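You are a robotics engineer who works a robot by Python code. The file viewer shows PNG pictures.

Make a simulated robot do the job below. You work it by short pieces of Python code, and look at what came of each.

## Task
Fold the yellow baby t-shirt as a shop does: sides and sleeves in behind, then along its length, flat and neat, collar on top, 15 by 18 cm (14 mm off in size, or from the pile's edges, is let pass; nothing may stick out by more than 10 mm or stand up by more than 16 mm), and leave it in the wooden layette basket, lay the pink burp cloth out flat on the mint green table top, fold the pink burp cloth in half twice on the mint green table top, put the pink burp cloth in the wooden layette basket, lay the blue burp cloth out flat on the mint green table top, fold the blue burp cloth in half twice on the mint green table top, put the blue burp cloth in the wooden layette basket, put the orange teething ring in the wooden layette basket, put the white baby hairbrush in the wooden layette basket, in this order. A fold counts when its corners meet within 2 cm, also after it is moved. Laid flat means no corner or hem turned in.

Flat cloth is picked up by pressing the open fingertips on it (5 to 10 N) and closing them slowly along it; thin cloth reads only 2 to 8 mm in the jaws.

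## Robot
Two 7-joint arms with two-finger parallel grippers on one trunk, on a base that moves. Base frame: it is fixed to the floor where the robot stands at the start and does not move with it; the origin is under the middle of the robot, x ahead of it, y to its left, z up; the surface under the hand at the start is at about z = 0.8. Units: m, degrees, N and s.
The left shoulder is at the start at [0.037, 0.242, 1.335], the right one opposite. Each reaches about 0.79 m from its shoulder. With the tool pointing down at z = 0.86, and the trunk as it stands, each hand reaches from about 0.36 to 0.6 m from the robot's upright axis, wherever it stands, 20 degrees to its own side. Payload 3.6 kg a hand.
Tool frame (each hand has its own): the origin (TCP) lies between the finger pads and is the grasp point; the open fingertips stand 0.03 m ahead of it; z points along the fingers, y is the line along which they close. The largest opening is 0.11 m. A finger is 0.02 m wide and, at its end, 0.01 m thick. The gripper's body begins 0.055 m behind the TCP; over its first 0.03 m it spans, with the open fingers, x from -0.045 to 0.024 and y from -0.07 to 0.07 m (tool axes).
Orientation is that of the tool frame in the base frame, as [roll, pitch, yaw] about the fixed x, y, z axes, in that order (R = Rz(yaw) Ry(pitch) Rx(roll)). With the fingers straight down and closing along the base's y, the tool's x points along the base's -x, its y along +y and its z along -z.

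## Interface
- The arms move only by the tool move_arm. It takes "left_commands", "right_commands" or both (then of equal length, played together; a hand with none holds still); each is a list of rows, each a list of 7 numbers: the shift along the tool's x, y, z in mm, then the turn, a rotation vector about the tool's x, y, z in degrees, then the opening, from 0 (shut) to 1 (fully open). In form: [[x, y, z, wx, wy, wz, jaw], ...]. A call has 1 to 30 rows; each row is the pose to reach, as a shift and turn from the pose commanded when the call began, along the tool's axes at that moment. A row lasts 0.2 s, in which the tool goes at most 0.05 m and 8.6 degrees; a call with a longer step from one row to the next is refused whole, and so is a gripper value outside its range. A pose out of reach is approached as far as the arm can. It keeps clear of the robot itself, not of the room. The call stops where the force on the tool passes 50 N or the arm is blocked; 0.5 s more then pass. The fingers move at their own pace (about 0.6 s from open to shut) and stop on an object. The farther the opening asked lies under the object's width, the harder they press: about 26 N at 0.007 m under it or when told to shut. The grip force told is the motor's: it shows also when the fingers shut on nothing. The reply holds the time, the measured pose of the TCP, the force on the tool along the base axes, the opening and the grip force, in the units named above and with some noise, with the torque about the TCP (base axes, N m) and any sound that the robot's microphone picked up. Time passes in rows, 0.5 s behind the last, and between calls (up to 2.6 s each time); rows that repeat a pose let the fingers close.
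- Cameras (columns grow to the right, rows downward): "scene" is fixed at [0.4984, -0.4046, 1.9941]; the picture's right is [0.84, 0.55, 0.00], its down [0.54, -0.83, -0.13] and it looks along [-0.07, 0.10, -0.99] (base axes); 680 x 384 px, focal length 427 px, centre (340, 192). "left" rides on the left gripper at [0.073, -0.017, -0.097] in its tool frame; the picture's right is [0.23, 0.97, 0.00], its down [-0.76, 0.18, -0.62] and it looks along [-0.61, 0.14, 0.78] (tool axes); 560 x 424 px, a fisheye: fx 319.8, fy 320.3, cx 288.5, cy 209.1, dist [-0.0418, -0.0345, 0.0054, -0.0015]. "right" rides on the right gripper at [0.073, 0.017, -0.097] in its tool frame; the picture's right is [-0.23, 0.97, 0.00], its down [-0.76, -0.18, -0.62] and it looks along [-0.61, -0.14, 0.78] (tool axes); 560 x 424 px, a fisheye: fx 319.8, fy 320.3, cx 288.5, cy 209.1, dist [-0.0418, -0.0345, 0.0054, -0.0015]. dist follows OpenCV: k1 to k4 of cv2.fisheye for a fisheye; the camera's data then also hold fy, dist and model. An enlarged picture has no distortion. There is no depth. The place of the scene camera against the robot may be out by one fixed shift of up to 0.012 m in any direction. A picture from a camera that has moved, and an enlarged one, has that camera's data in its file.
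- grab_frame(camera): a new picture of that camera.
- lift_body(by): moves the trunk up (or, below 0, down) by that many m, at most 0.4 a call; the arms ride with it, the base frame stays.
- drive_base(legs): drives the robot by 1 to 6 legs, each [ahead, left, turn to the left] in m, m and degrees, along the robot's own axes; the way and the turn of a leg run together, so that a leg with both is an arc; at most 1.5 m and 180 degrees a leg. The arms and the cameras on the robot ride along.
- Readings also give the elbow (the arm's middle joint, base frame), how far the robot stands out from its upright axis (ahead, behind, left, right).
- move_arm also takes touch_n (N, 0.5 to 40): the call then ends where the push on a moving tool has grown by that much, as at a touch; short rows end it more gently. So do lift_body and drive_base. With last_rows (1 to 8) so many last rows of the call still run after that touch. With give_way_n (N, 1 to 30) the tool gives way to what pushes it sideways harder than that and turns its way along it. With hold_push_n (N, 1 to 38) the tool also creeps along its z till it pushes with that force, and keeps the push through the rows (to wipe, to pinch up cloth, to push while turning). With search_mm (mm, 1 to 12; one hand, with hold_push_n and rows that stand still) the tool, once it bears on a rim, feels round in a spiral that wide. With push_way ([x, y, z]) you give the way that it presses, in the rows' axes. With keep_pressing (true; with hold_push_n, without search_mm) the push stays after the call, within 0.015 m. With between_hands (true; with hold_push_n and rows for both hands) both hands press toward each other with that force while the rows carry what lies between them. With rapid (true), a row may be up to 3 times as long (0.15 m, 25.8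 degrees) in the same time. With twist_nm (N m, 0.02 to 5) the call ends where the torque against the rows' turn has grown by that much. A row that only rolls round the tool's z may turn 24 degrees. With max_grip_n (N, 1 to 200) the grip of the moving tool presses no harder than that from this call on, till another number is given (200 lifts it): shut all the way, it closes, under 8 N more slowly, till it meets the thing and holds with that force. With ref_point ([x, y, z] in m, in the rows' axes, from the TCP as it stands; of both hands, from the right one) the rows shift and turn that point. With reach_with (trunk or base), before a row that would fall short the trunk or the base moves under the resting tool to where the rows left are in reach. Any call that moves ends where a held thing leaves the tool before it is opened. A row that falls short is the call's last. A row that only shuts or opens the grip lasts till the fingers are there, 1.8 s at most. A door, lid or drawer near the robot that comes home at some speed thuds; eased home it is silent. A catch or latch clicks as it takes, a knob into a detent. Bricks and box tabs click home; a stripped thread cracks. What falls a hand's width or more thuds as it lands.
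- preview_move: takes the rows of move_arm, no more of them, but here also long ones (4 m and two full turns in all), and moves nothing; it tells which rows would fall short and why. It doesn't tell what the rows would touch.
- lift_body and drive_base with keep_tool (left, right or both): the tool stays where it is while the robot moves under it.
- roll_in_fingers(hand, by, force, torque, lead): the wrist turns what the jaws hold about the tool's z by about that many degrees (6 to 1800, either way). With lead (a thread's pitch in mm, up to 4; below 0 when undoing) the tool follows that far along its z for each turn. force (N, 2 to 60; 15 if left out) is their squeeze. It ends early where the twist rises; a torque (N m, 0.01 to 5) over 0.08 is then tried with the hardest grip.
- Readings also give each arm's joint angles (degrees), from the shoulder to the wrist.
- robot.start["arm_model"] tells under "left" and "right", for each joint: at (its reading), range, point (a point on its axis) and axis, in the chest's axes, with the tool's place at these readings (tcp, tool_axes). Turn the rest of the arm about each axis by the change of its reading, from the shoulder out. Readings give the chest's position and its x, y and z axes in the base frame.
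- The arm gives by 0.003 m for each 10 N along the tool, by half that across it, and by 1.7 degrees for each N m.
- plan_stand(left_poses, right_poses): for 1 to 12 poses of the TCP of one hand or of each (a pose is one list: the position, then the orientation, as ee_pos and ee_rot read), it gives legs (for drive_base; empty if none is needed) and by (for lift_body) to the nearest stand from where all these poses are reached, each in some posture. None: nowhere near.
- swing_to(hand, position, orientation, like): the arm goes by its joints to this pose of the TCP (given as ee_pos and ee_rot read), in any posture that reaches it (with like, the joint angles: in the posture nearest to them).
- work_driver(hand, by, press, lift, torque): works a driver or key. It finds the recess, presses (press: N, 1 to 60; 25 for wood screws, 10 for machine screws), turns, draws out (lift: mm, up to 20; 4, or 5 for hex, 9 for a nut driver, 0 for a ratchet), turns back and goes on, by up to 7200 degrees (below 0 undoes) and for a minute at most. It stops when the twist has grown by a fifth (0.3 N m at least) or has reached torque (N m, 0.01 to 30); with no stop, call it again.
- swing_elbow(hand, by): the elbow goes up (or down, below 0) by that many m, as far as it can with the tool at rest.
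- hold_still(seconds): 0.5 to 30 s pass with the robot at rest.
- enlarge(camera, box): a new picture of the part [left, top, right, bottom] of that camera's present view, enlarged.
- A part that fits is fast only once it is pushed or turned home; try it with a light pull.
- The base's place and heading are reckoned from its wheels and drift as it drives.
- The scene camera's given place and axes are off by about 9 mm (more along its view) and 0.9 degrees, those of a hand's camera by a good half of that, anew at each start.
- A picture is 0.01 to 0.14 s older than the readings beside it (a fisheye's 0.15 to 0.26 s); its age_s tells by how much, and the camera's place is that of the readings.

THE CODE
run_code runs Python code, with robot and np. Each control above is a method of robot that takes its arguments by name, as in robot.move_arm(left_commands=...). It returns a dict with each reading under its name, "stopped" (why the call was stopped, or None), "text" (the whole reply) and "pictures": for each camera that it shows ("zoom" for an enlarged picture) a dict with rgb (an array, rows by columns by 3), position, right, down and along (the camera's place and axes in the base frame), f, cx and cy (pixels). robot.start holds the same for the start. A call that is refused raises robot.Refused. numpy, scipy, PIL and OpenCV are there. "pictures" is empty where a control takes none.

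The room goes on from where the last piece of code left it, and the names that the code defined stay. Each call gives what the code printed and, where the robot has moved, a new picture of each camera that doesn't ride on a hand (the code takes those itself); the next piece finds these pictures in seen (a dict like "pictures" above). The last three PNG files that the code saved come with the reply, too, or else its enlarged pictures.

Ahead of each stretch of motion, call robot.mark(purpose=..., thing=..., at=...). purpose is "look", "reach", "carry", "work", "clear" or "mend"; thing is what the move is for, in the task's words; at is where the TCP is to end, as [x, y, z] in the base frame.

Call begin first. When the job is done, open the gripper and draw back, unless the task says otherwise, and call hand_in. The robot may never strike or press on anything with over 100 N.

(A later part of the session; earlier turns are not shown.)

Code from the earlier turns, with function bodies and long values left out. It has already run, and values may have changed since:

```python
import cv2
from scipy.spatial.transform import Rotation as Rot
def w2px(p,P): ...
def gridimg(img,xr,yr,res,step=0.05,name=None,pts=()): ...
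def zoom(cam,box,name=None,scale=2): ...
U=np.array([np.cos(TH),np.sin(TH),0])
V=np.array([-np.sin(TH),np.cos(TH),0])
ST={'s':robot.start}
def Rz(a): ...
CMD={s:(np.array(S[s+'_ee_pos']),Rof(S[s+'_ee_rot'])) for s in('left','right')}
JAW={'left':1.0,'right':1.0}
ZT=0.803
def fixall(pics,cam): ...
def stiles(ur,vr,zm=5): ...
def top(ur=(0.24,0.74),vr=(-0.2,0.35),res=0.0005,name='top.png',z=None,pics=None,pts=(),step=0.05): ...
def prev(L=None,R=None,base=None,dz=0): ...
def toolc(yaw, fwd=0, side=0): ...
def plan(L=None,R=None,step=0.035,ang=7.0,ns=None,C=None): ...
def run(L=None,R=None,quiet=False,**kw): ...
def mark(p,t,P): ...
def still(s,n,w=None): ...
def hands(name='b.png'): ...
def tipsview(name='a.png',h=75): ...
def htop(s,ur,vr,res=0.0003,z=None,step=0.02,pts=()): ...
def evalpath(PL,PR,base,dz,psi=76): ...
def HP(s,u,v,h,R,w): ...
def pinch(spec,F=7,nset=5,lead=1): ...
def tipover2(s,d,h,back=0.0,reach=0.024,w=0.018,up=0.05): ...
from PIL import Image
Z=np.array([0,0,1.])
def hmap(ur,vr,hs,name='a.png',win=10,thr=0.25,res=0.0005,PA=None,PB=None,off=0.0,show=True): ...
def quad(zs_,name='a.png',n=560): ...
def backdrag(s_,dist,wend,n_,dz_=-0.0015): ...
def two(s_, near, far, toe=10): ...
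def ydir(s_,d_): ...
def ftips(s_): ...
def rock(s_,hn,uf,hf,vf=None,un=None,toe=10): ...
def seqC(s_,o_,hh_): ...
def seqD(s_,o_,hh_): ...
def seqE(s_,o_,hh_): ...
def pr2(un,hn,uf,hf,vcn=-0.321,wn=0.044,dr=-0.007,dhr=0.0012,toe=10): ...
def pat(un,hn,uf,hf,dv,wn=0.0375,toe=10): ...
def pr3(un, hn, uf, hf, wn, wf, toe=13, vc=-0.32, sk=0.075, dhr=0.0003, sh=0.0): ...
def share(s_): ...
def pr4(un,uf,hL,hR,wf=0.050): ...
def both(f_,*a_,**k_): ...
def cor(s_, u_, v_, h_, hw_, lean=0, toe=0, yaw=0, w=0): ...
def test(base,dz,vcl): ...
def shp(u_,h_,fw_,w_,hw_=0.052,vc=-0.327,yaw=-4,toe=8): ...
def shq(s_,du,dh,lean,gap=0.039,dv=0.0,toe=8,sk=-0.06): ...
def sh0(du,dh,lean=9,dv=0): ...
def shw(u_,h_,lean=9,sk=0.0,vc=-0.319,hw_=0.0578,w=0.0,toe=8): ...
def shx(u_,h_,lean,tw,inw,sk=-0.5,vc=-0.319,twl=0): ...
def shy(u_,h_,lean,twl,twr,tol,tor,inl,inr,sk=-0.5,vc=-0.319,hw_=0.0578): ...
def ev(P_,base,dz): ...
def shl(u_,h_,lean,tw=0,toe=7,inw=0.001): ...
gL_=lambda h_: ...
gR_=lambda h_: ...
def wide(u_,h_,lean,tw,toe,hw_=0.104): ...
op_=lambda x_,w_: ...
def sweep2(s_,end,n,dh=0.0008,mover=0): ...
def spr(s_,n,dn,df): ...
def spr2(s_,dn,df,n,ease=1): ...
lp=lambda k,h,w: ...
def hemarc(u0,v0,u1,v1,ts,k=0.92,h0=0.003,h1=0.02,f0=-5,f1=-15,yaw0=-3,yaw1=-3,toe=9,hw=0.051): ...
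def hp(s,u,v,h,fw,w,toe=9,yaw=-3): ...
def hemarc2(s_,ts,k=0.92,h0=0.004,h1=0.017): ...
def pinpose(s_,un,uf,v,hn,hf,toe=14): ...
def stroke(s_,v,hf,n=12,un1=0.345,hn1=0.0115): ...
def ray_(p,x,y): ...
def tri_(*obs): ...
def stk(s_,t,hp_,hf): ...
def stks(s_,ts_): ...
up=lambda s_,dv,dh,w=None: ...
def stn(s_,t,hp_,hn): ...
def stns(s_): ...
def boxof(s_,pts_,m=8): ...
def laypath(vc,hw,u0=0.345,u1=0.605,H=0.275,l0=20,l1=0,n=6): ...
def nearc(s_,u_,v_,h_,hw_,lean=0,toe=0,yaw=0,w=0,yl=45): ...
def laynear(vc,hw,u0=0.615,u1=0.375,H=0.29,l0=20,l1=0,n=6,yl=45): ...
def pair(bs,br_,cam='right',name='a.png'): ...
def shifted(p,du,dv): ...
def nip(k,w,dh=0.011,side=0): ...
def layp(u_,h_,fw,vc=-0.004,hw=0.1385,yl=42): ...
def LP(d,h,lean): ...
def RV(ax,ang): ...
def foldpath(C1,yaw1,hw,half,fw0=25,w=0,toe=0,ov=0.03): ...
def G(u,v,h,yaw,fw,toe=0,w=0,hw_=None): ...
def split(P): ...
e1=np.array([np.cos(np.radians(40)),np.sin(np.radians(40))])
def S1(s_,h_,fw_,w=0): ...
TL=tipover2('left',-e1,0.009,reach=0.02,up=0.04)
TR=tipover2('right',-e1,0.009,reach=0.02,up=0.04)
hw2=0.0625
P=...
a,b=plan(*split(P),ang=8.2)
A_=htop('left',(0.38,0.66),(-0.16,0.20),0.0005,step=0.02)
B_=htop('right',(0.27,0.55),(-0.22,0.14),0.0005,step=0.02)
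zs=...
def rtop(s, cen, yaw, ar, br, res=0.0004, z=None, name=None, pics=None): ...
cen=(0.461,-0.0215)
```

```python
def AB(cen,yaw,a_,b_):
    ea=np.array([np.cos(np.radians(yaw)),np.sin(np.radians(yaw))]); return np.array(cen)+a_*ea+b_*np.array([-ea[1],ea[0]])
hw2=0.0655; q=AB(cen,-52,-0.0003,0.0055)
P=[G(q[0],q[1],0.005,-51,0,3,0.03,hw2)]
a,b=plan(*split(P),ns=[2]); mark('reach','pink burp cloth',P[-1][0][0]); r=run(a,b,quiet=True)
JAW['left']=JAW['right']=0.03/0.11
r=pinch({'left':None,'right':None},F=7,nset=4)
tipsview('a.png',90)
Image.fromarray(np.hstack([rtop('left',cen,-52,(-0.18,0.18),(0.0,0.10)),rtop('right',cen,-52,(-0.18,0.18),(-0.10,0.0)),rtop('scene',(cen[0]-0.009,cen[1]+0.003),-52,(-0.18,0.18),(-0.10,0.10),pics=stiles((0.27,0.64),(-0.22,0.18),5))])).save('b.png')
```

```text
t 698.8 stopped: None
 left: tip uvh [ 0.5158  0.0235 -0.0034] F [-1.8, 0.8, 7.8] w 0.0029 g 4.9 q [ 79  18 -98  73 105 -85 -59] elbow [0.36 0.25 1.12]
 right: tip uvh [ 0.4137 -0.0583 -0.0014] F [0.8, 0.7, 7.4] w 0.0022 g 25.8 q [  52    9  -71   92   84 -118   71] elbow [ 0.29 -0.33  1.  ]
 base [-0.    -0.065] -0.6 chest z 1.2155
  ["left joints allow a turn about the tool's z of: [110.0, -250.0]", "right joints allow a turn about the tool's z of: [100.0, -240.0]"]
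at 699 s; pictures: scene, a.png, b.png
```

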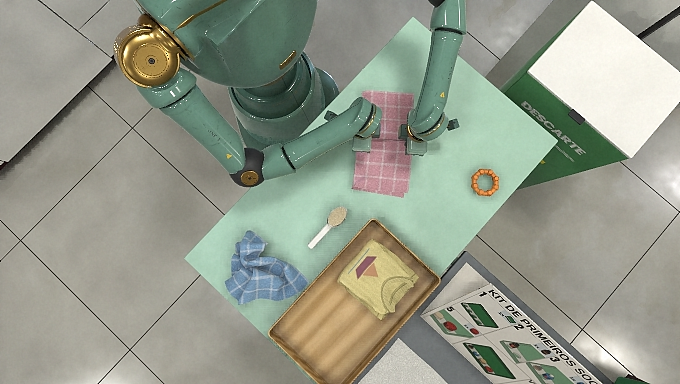

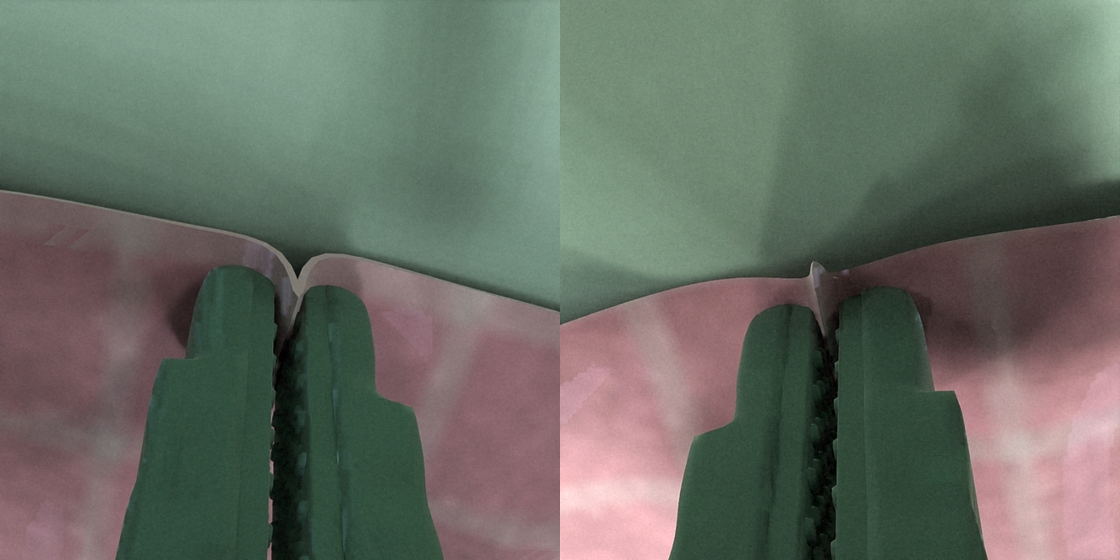

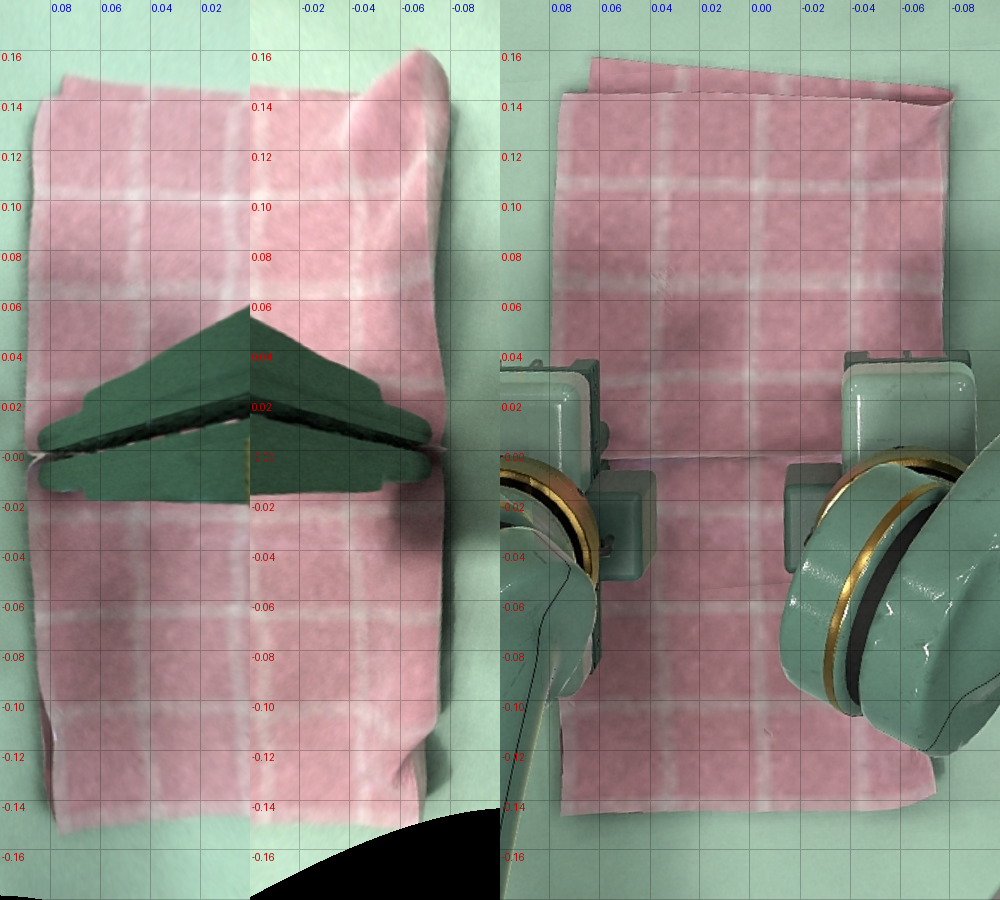

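```python
L_=[(CMD['left'][0]+h*Z,CMD['left'][1],0) for h in(0.006,0.014,0.02)]; R_=[(CMD['right'][0]+h*Z,CMD['right'][1],0) for h in(0.006,0.014,0.02)]
mark('work','pink burp cloth',L_[-1][0]); r=run(L_,R_)
tipsview('a.png',70); P_=hands('b.png')
Image.fromarray(rtop('scene',(cen[0]-0.009,cen[1]+0.003),-52,(-0.18,0.18),(-0.10,0.10),pics=stiles((0.27,0.64),(-0.22,0.18),5))).save('c.png')
```

```text
t 700.0 stopped: None
 left: tip uvh [0.5157 0.0239 0.0139] F [-0.1, -0.1, -0.1] w 0.0029 g 4.2 q [ 81  20 -98  76 106 -87 -57] elbow [0.36 0.25 1.12]
 right: tip uvh [ 0.4146 -0.0589  0.0155] F [-0.8, -0.1, 0.3] w 0.0022 g 25.9 q [  54   10  -71   93   88 -120   74] elbow [ 0.3  -0.33  1.01]
 base [-0.    -0.065] -0.6 chest z 1.2152
  ["left joints allow a turn about the tool's z of: [110.0, -250.0]", "right joints allow a turn about the tool's z of: [100.0, -240.0]"]
at 700 s; pictures: scene, a.png, b.png, c.png
```

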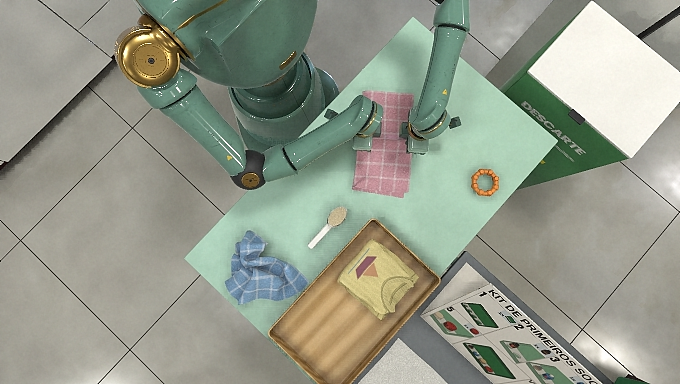

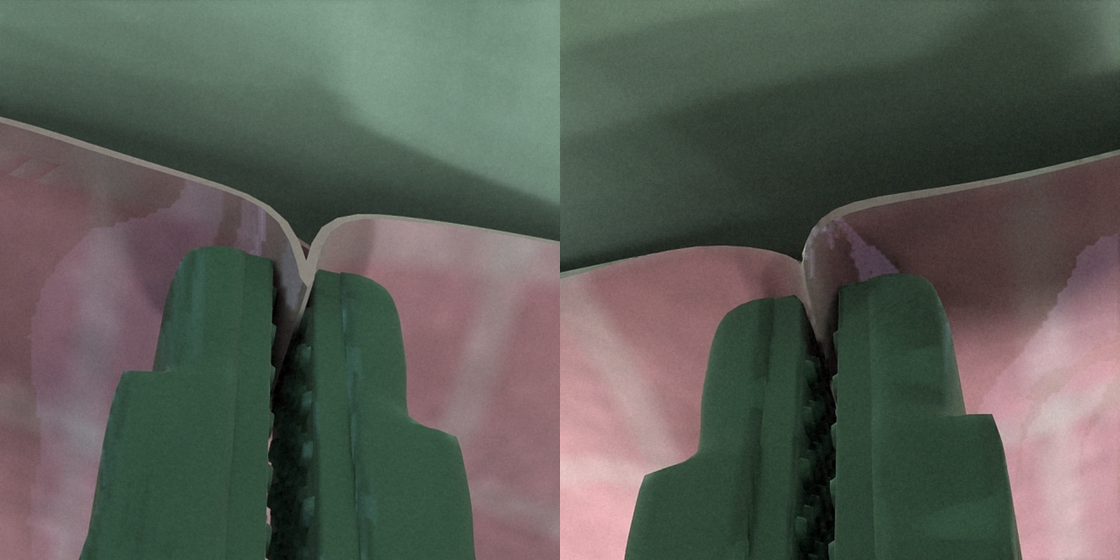

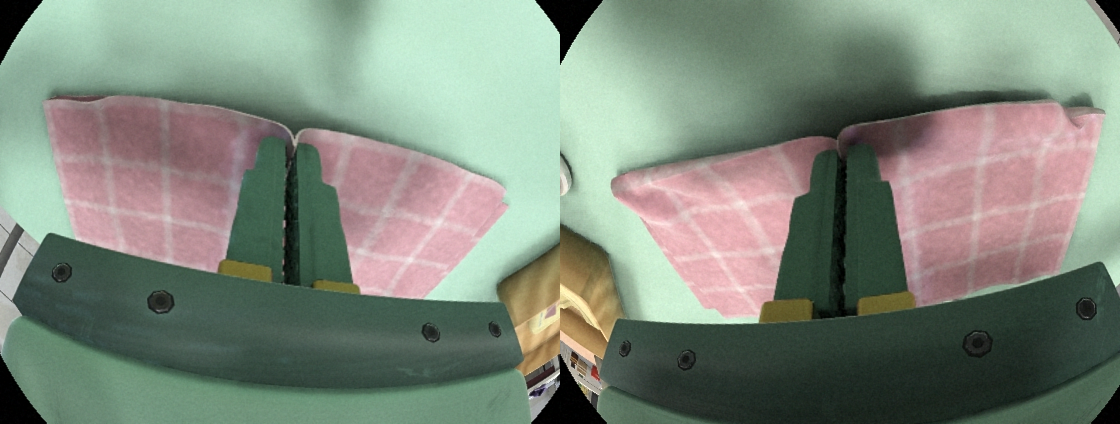

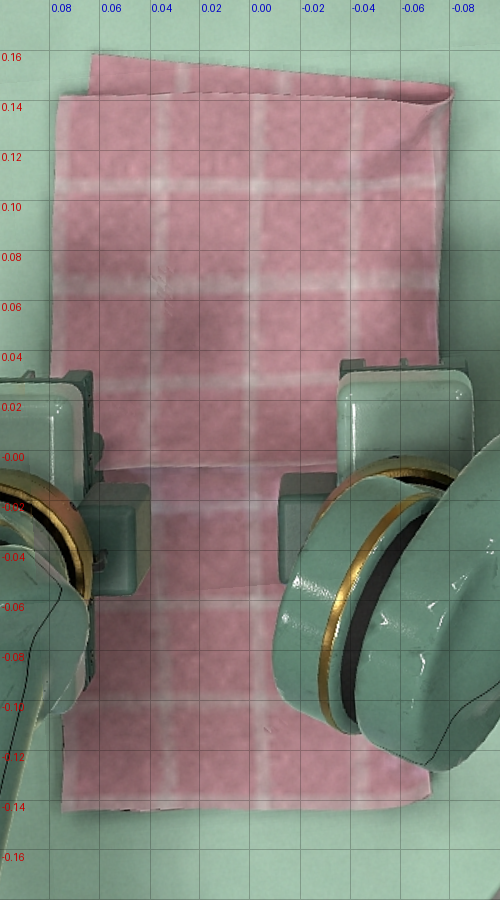

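```python
zs=[zoom('left',[265,105,325,165]),zoom('left',[30,70,130,170]),zoom('left',[440,150,530,240]),zoom('right',[100,260,220,380])]
for z in zs: z['rgb']=np.clip((z['rgb']/255.)**0.7*255,0,255).astype(np.uint8)
quad(zs,'a.png')
```

```text
at 700 s; pictures: a.png
```

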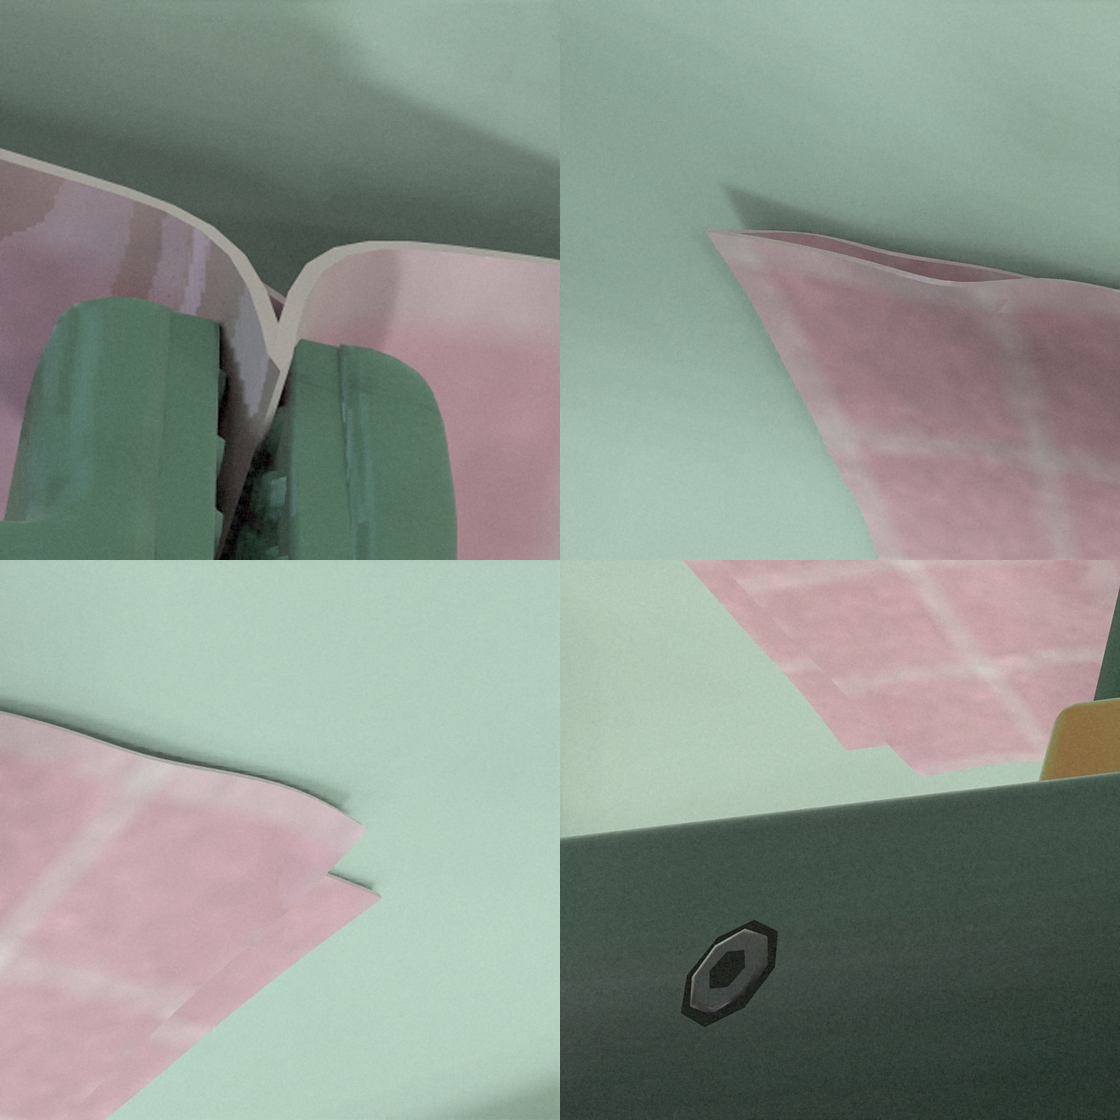

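```python
p,R=CMD['left']; mark('mend','pink burp cloth',p)
r=run([(p,R,w_/0.11) for w_ in(0.015,0.03,0.044)],None)
z=zoom('left',[200,70,380,250],'a.png',1.8)
Image.fromarray(np.hstack([rtop('left',cen,-52,(-0.18,0.18),(0.0,0.10)),rtop('scene',(cen[0]-0.009,cen[1]+0.003),-52,(-0.18,0.18),(-0.10,0.10),pics=stiles((0.27,0.64),(-0.22,0.18),5))])).save('b.png')
```

```text
t 701.4 stopped: None
 left: tip uvh [0.5157 0.024  0.0137] F [-0.1, -0.1, -0.1] w 0.0439 g 0.0 q [ 81  20 -98  75 106 -87 -57] elbow [0.36 0.25 1.12]
 right: tip uvh [ 0.4144 -0.0587  0.0153] F [-0.7, -0.1, 0.1] w 0.0022 g 25.7 q [  54   10  -71   93   88 -120   74] elbow [ 0.3  -0.33  1.01]
 base [-0.    -0.065] -0.6 chest z 1.2152
  ["left joints allow a turn about the tool's z of: [110.0, -250.0]"]
at 701 s; pictures: scene, a.png, b.png
```

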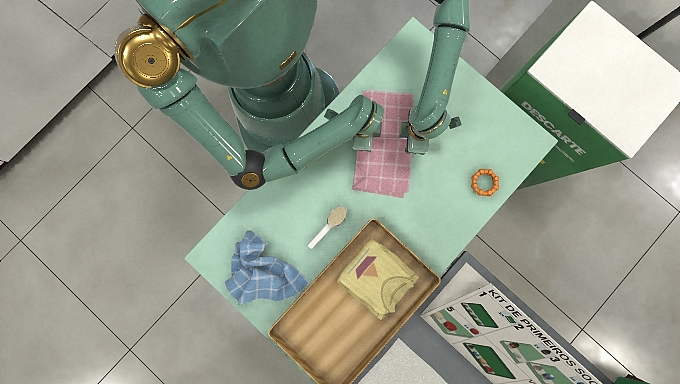

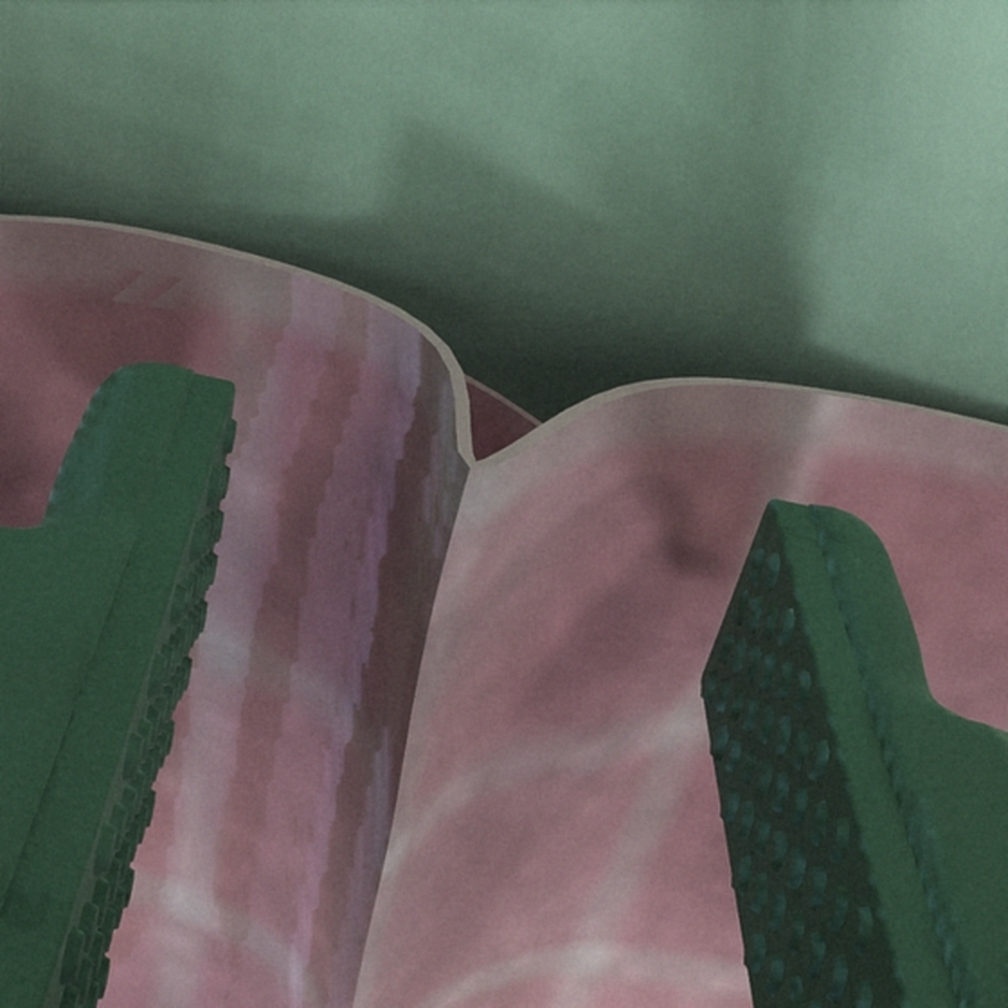

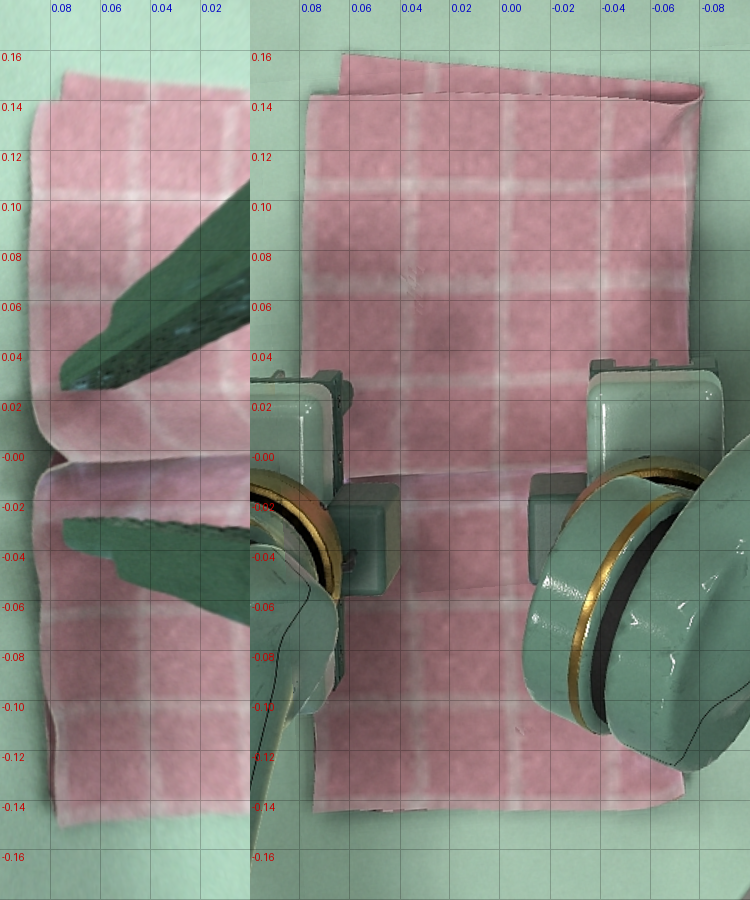

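```python
q=AB(cen,-52,-0.001,0.070); wq=0.056
Rl=Rz(-51.5)@toolc(-90,0,-2)
WL=[HP('left',q[0],q[1],0.016,Rl,wq),HP('left',q[0],q[1],0.004,Rl,wq)]
a,_=plan(WL,None,ns=[1,2]); mark('mend','pink burp cloth',WL[-1][0])
print([k for k in ST['s'] if 'torq' in k or 'ft' in k], ST['s'].get('left_ft_torque'))
t0=np.array(ST['s']['left_ft_torque'])
r=run(a,None,quiet=True)
r=run(still('left',6),None,hold_push_n=10)
eb=Rz(-52)@V; ea=Rz(-52)@U
print('torque about b',(np.array(r['left_ft_torque'])-t0)@eb,'about a',(np.array(r['left_ft_torque'])-t0)@ea)
z=zoom('left',[190,60,390,260],'a.png',1.8)
Image.fromarray(np.hstack([rtop('left',cen,-52,(-0.18,0.18),(0.0,0.10)),rtop('scene',(cen[0]-0.009,cen[1]+0.003),-52,(-0.18,0.18),(-0.10,0.10),pics=stiles((0.27,0.64),(-0.22,0.18),5))])).save('b.png')
```

```text
['left_ee_pos', 'left_ee_rot', 'left_ft_force', 'left_mean force', 'left_ft_torque', 'left_width', 'left_gripper_force', 'left_joint angles', 'left_elbow', 'right_ft_force', 'right_ft_torque', "left joints allow a turn about the tool's z of", 'trunk travel left (down, up)'] [0.01, -0.02, -0.01]
t 703.9 stopped: None
 left: tip uvh [ 0.5159  0.0216 -0.0033] F [-0.1, 0.4, 10.5] w 0.0559 g 0.4 q [ 79  18 -98  73 104 -85 -58] elbow [0.36 0.24 1.11]
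 right: tip uvh [ 0.414  -0.0588  0.0155] F [-0.6, 0.0, 0.2] w 0.0022 g 26.0 q [  54   10  -71   93   88 -120   74] elbow [ 0.3  -0.33  1.01]
 base [-0.    -0.065] -0.6 chest z 1.2155
  ["left joints allow a turn about the tool's z of: [110.0, -250.0]"]
torque about b 0.1293159915324163 about a 0.013318195598054748
at 704 s; pictures: scene, a.png, b.png
```

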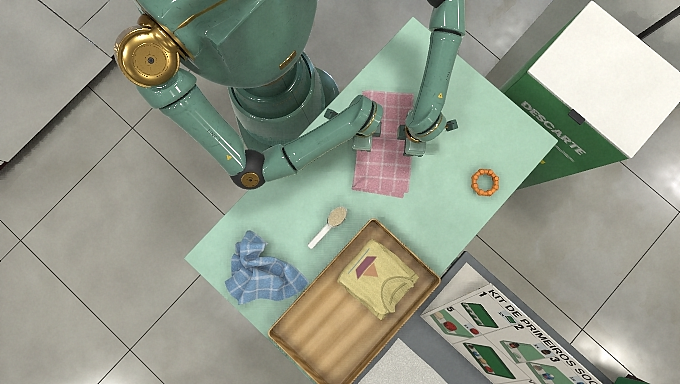

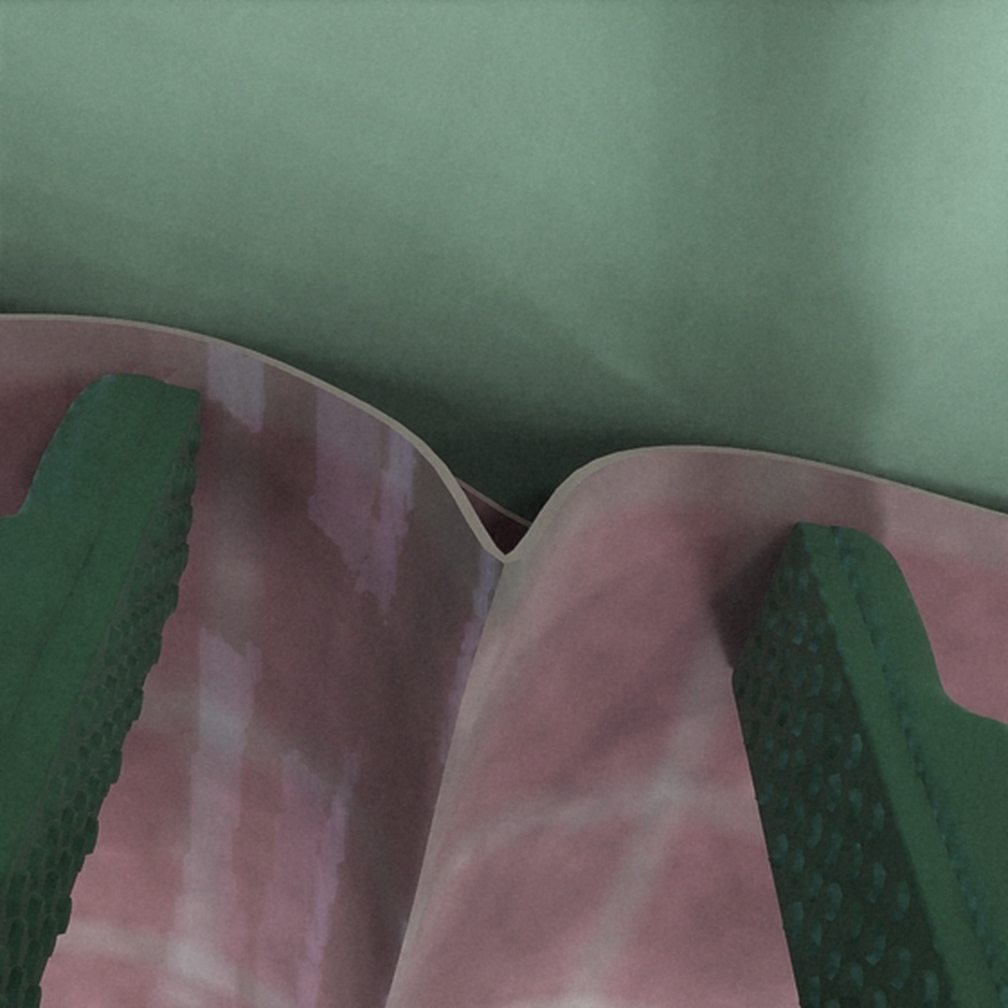

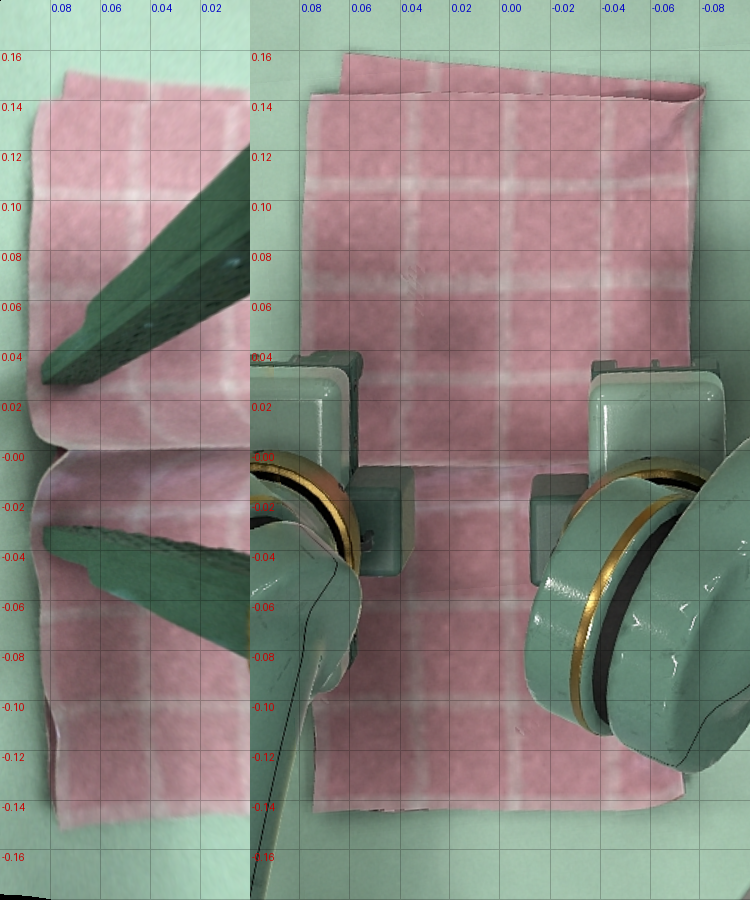

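```python
p,R=CMD['left']; Qb=Rot.from_rotvec(eb*np.radians(0.35)).as_matrix(); tp=p+0.03*R[:,2]; p2=Qb@(p-tp)+tp; R2=Qb@R
mark('mend','pink burp cloth',p2)
r=run([(p2,R2,w_/0.11) for w_ in(0.056,0.052,0.048,0.044,0.040,0.036)],None,hold_push_n=10)
print('torque about b',(np.array(r['left_ft_torque'])-t0)@eb,'about a',(np.array(r['left_ft_torque'])-t0)@ea)
z=zoom('left',[190,60,390,260],'a.png',1.8)
Image.fromarray(np.hstack([rtop('left',cen,-52,(-0.18,0.18),(0.0,0.10)),rtop('scene',(cen[0]-0.009,cen[1]+0.003),-52,(-0.18,0.18),(-0.10,0.10),pics=stiles((0.27,0.64),(-0.22,0.18),5))])).save('b.png')
```

```text
t 706.3 stopped: None
 left: tip uvh [ 0.5159  0.0215 -0.0033] F [-0.4, 0.2, 10.0] w 0.0348 g 1.1 q [ 79  18 -98  73 104 -85 -58] elbow [0.36 0.24 1.11]
 right: tip uvh [ 0.4141 -0.0589  0.0157] F [-0.8, -0.1, 0.2] w 0.0022 g 25.9 q [  54   10  -71   93   88 -120   74] elbow [ 0.3  -0.33  1.01]
 base [-0.    -0.065] -0.6 chest z 1.2155
  ["left joints allow a turn about the tool's z of: [110.0, -250.0]"]
torque about b 0.11022964112203196 about a 0.04847088010453337
at 706 s; pictures: scene, a.png, b.png
```

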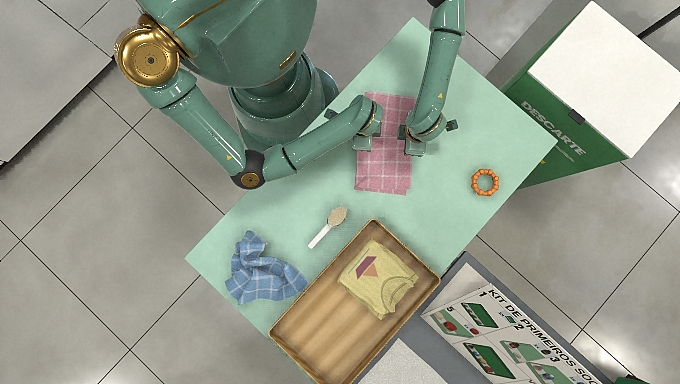

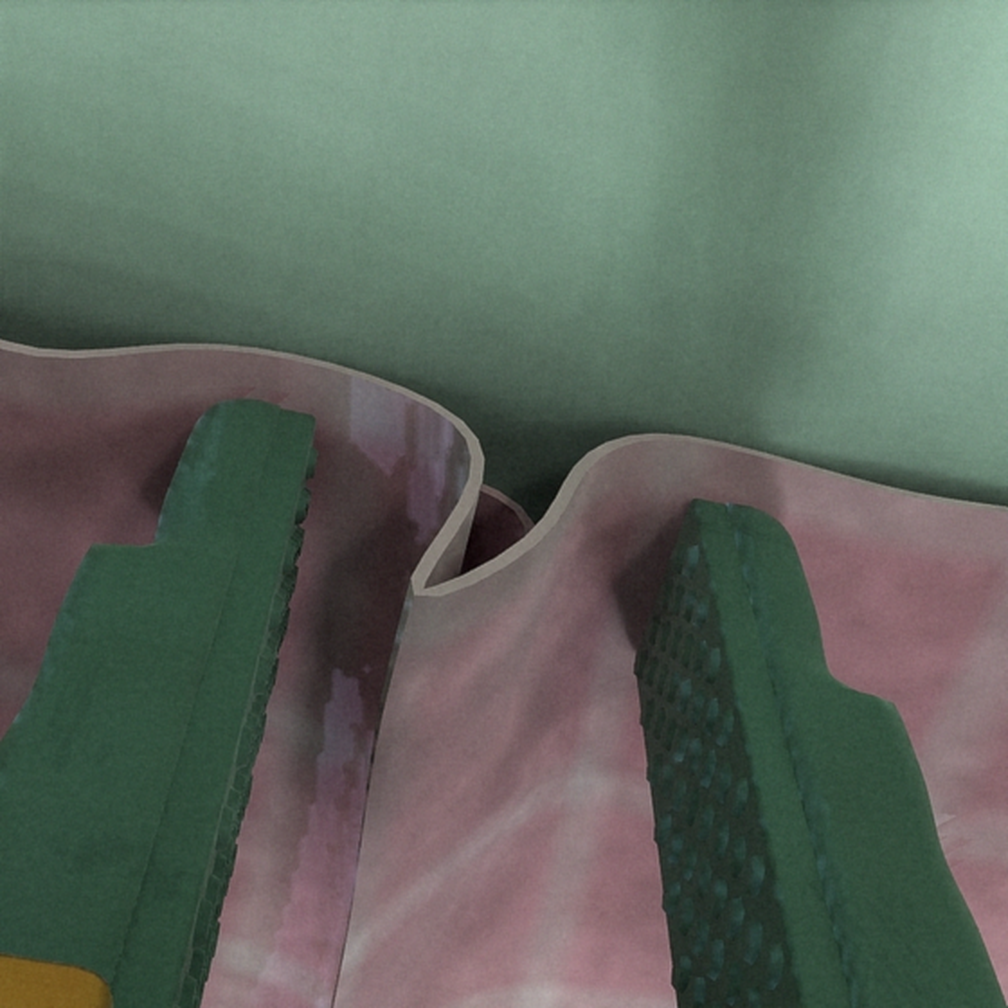

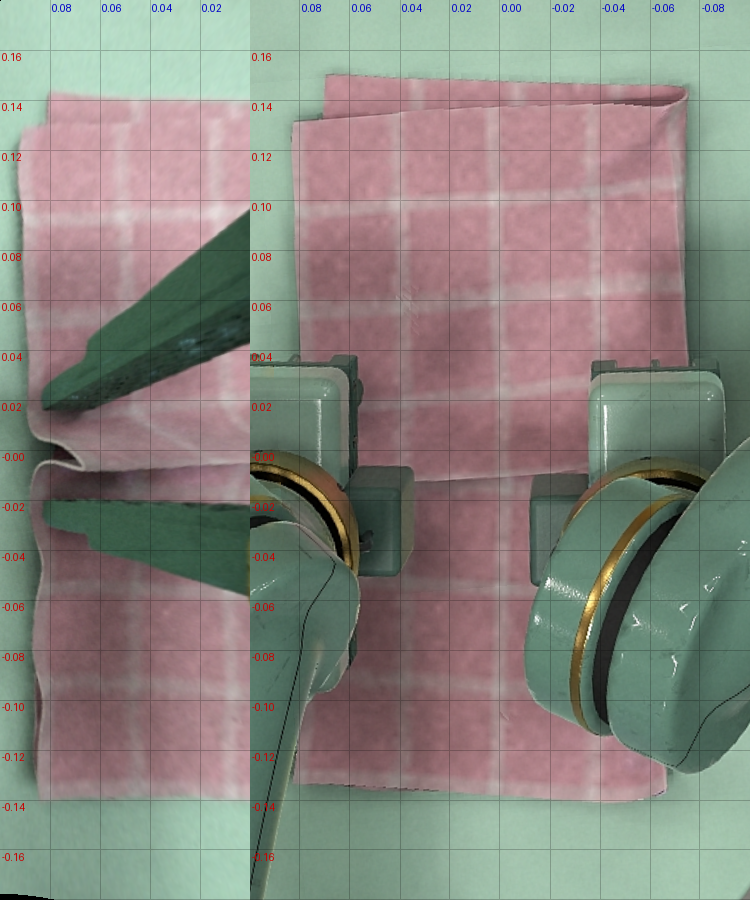

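```python
def PA(s,a_,b_,h,w=0,fw=0,toe=0,yaw=-52,cen_=None):
    q=AB(cen_ or cen,yaw,a_,b_); sg=1 if s=='left' else -1
    return HP(s,q[0],q[1],h,Rz(yaw)@toolc(-90*sg,fw,-sg*toe),w)
WL=[PA('left',-0.001,0.070,0.02,0.04,toe=2),PA('left',-0.012,0.070,0.042,0.04,toe=2),PA('left',-0.08,0.055,0.035,0.015,toe=2),PA('left',-0.108,0.032,0.015,0,toe=1),PA('left',-0.11,0.03,0.004,0)]
WR=[PA('right',0.001,-0.059,0.021,0.02,toe=3),PA('right',0.008,-0.059,0.045,0.024,toe=3),PA('right',0.08,-0.03,0.035,0.01,toe=3),PA('right',0.103,0.03,0.015,0,toe=2),PA('right',0.105,0.035,0.004,0,toe=1)]
a,b=plan(WL,WR,ns=[2,1,3,2,1]); print(prev(a,b),evalpath(a,b,None,0))
# reach for the later corner pinch and carry
for a0,a1 in((-0.165,0.15),(-0.18,0.135)):
    print(a0,ev([[PA('left',a0,0.07,0,toe=4),PA('right',a0,-0.058,0,toe=4)]],None,0),ev([[PA('left',a1,0.07,0,toe=4),PA('right',a1,-0.058,0,toe=4)]],None,0),ev([[PA('left',0,0.07,0.13,toe=4),PA('right',0,-0.058,0.13,toe=4)]],None,0))
```

```text
every row is in reach (24, np.float64(0.012), 50, np.float64(0.166))
-0.165 (13.0, 0.035, 85.0, 0.079) (-99.0, 0.0, 0.0, 0.0) (36.0, 0.035, 83.0, 0.151)
-0.18 (11.0, 0.035, 84.0, 0.074) (-99.0, 0.0, 0.0, 0.0) (36.0, 0.035, 83.0, 0.151)
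at 706 s; pictures: scene
```

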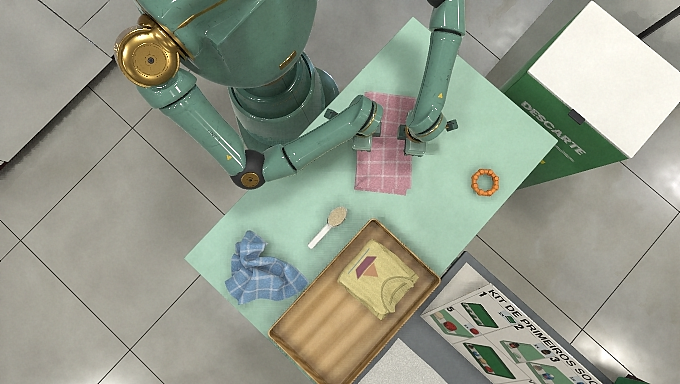

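```python
WL=[PA('left',-0.001,0.070,0.022,0.04,toe=3),PA('left',-0.012,0.072,0.044,0.04,toe=3),PA('left',-0.085,0.06,0.035,0.015,toe=3),PA('left',-0.108,0.032,0.015,0,toe=1),PA('left',-0.11,0.03,0.004,0)]
WR=[PA('right',0.001,-0.059,0.021,0.02,toe=4),PA('right',0.008,-0.059,0.045,0.024,toe=5),PA('right',0.09,-0.04,0.035,0.01,fw=4,toe=5),PA('right',0.103,0.03,0.015,0,fw=0,toe=5),PA('right',0.105,0.035,0.005,0,toe=5)]
a,b=plan(WL,WR,ns=[2,1,3,2,1]); print([float(evalpath([x],[y],None,0)[1]) for x,y in zip(a,b)])
mark('mend','pink burp cloth',WR[-1][0]); r=run(a,b)
def sv(name='b.png',ar=(-0.21,0.20),br=(-0.11,0.11)):
    Image.fromarray(np.hstack([rtop('left',cen,-52,ar,br),rtop('right',cen,-52,ar,br),rtop('scene',(cen[0]-0.009,cen[1]+0.003),-52,ar,br,pics=stiles((0.26,0.66),(-0.24,0.2),5))])).save(name)
sv(); P_=hands('a.png')
```

```text
[0.028, 0.032, 0.039, 0.036, 0.029, 0.043, 0.029, 0.041, 0.046]
t 708.5 stopped: None
 left: tip uvh [ 0.416   0.0838 -0.0034] F [0.1, 0.6, 2.7] w 0.0 g 17.6 q [  78   36 -103  105   93  -86  -42] elbow [0.32 0.34 1.12]
 right: tip uvh [ 0.5524 -0.0838  0.0019] F [-0.9, 0.0, 0.6] w 0.0 g 20.5 q [  62    2  -63   58   79 -103   42] elbow [ 0.33 -0.29  1.04]
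 base [-0.    -0.065] -0.6 chest z 1.2155
  ["left joints allow a turn about the tool's z of: [130.0, -210.0]", "right joints allow a turn about the tool's z of: [130.0, -210.0]"]
at 709 s; pictures: scene, b.png, a.png
```

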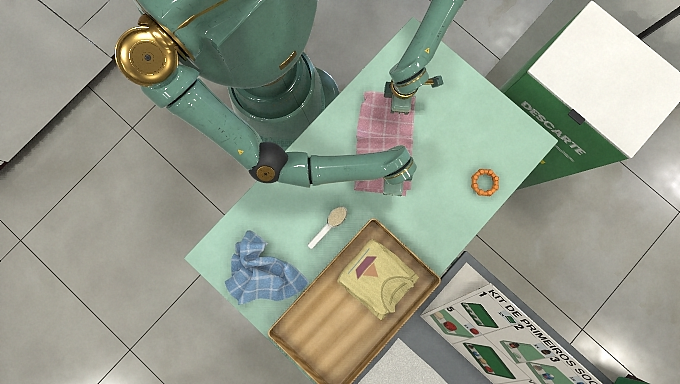

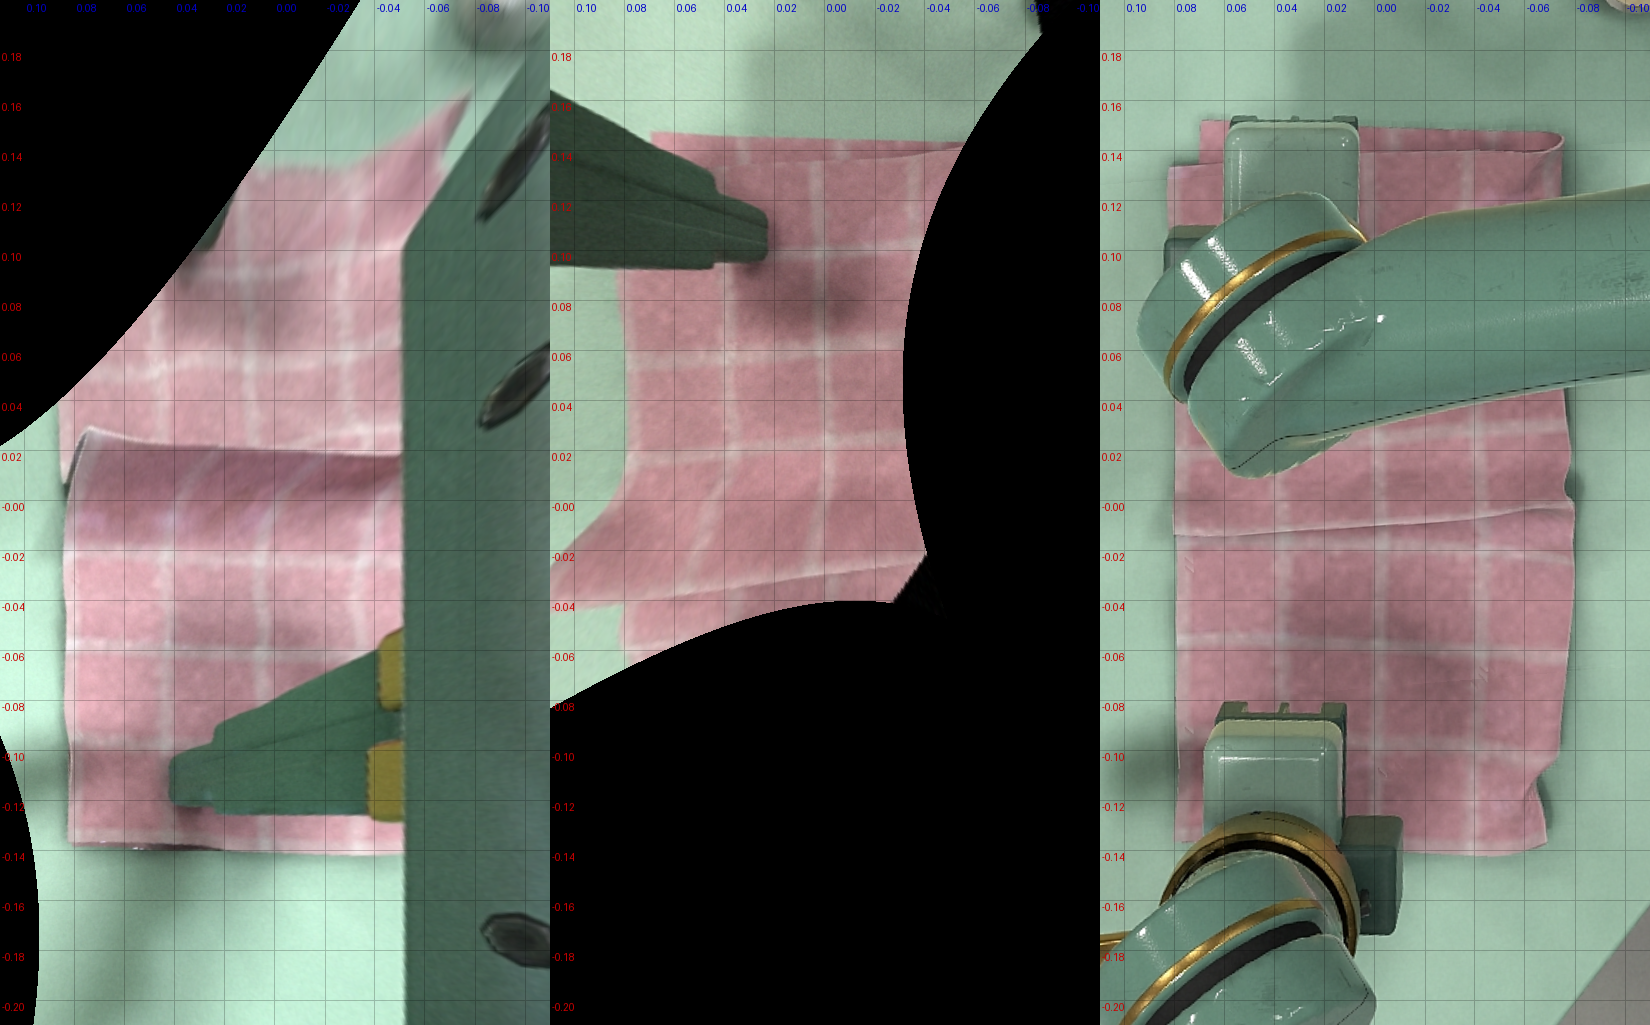

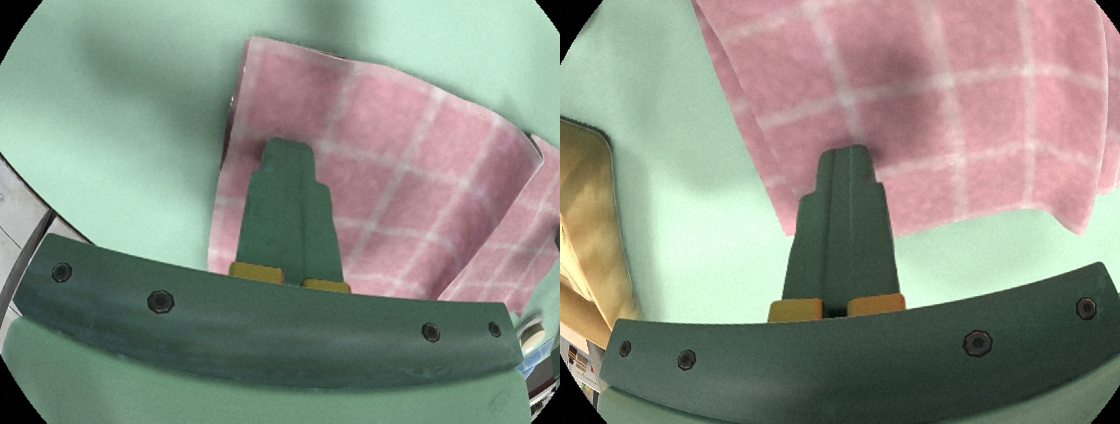

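```python
p,R=CMD['right']; mark('mend','pink burp cloth',p+0.012*ea)
r=run(None,[(p,R,0)]*4+[(p+ea*x,R,0) for x in(0.004,0.008,0.012,0.012)],hold_push_n=3.5,keep_pressing=True,quiet=True)
p,R=CMD['left']; mark('mend','pink burp cloth',p-0.031*ea)
r=run([(p,R,0)]*3+[(p-ea*x,R,0) for x in(0.005,0.010,0.015,0.020,0.024,0.028,0.031)],None,hold_push_n=8)
sv(); P_=hands('a.png')
```

```text
t 712.8 stopped: None
 left: tip uvh [ 0.3985  0.1067 -0.0033] F [1.7, -3.9, 10.1] w 0.0 g 17.9 q [  78   42 -103  111   91  -85  -42] elbow [0.3  0.36 1.12]
 right: tip uvh [ 0.5598 -0.0917 -0.0011] F [-1.6, 1.7, 3.7] w 0.0 g 20.0 q [  62    2  -63   56   78 -101   39] elbow [ 0.33 -0.3   1.04]
 base [-0.    -0.065] -0.6 chest z 1.2155
  ["left joints allow a turn about the tool's z of: [130.0, -210.0]"]
at 713 s; pictures: scene, b.png, a.png
```

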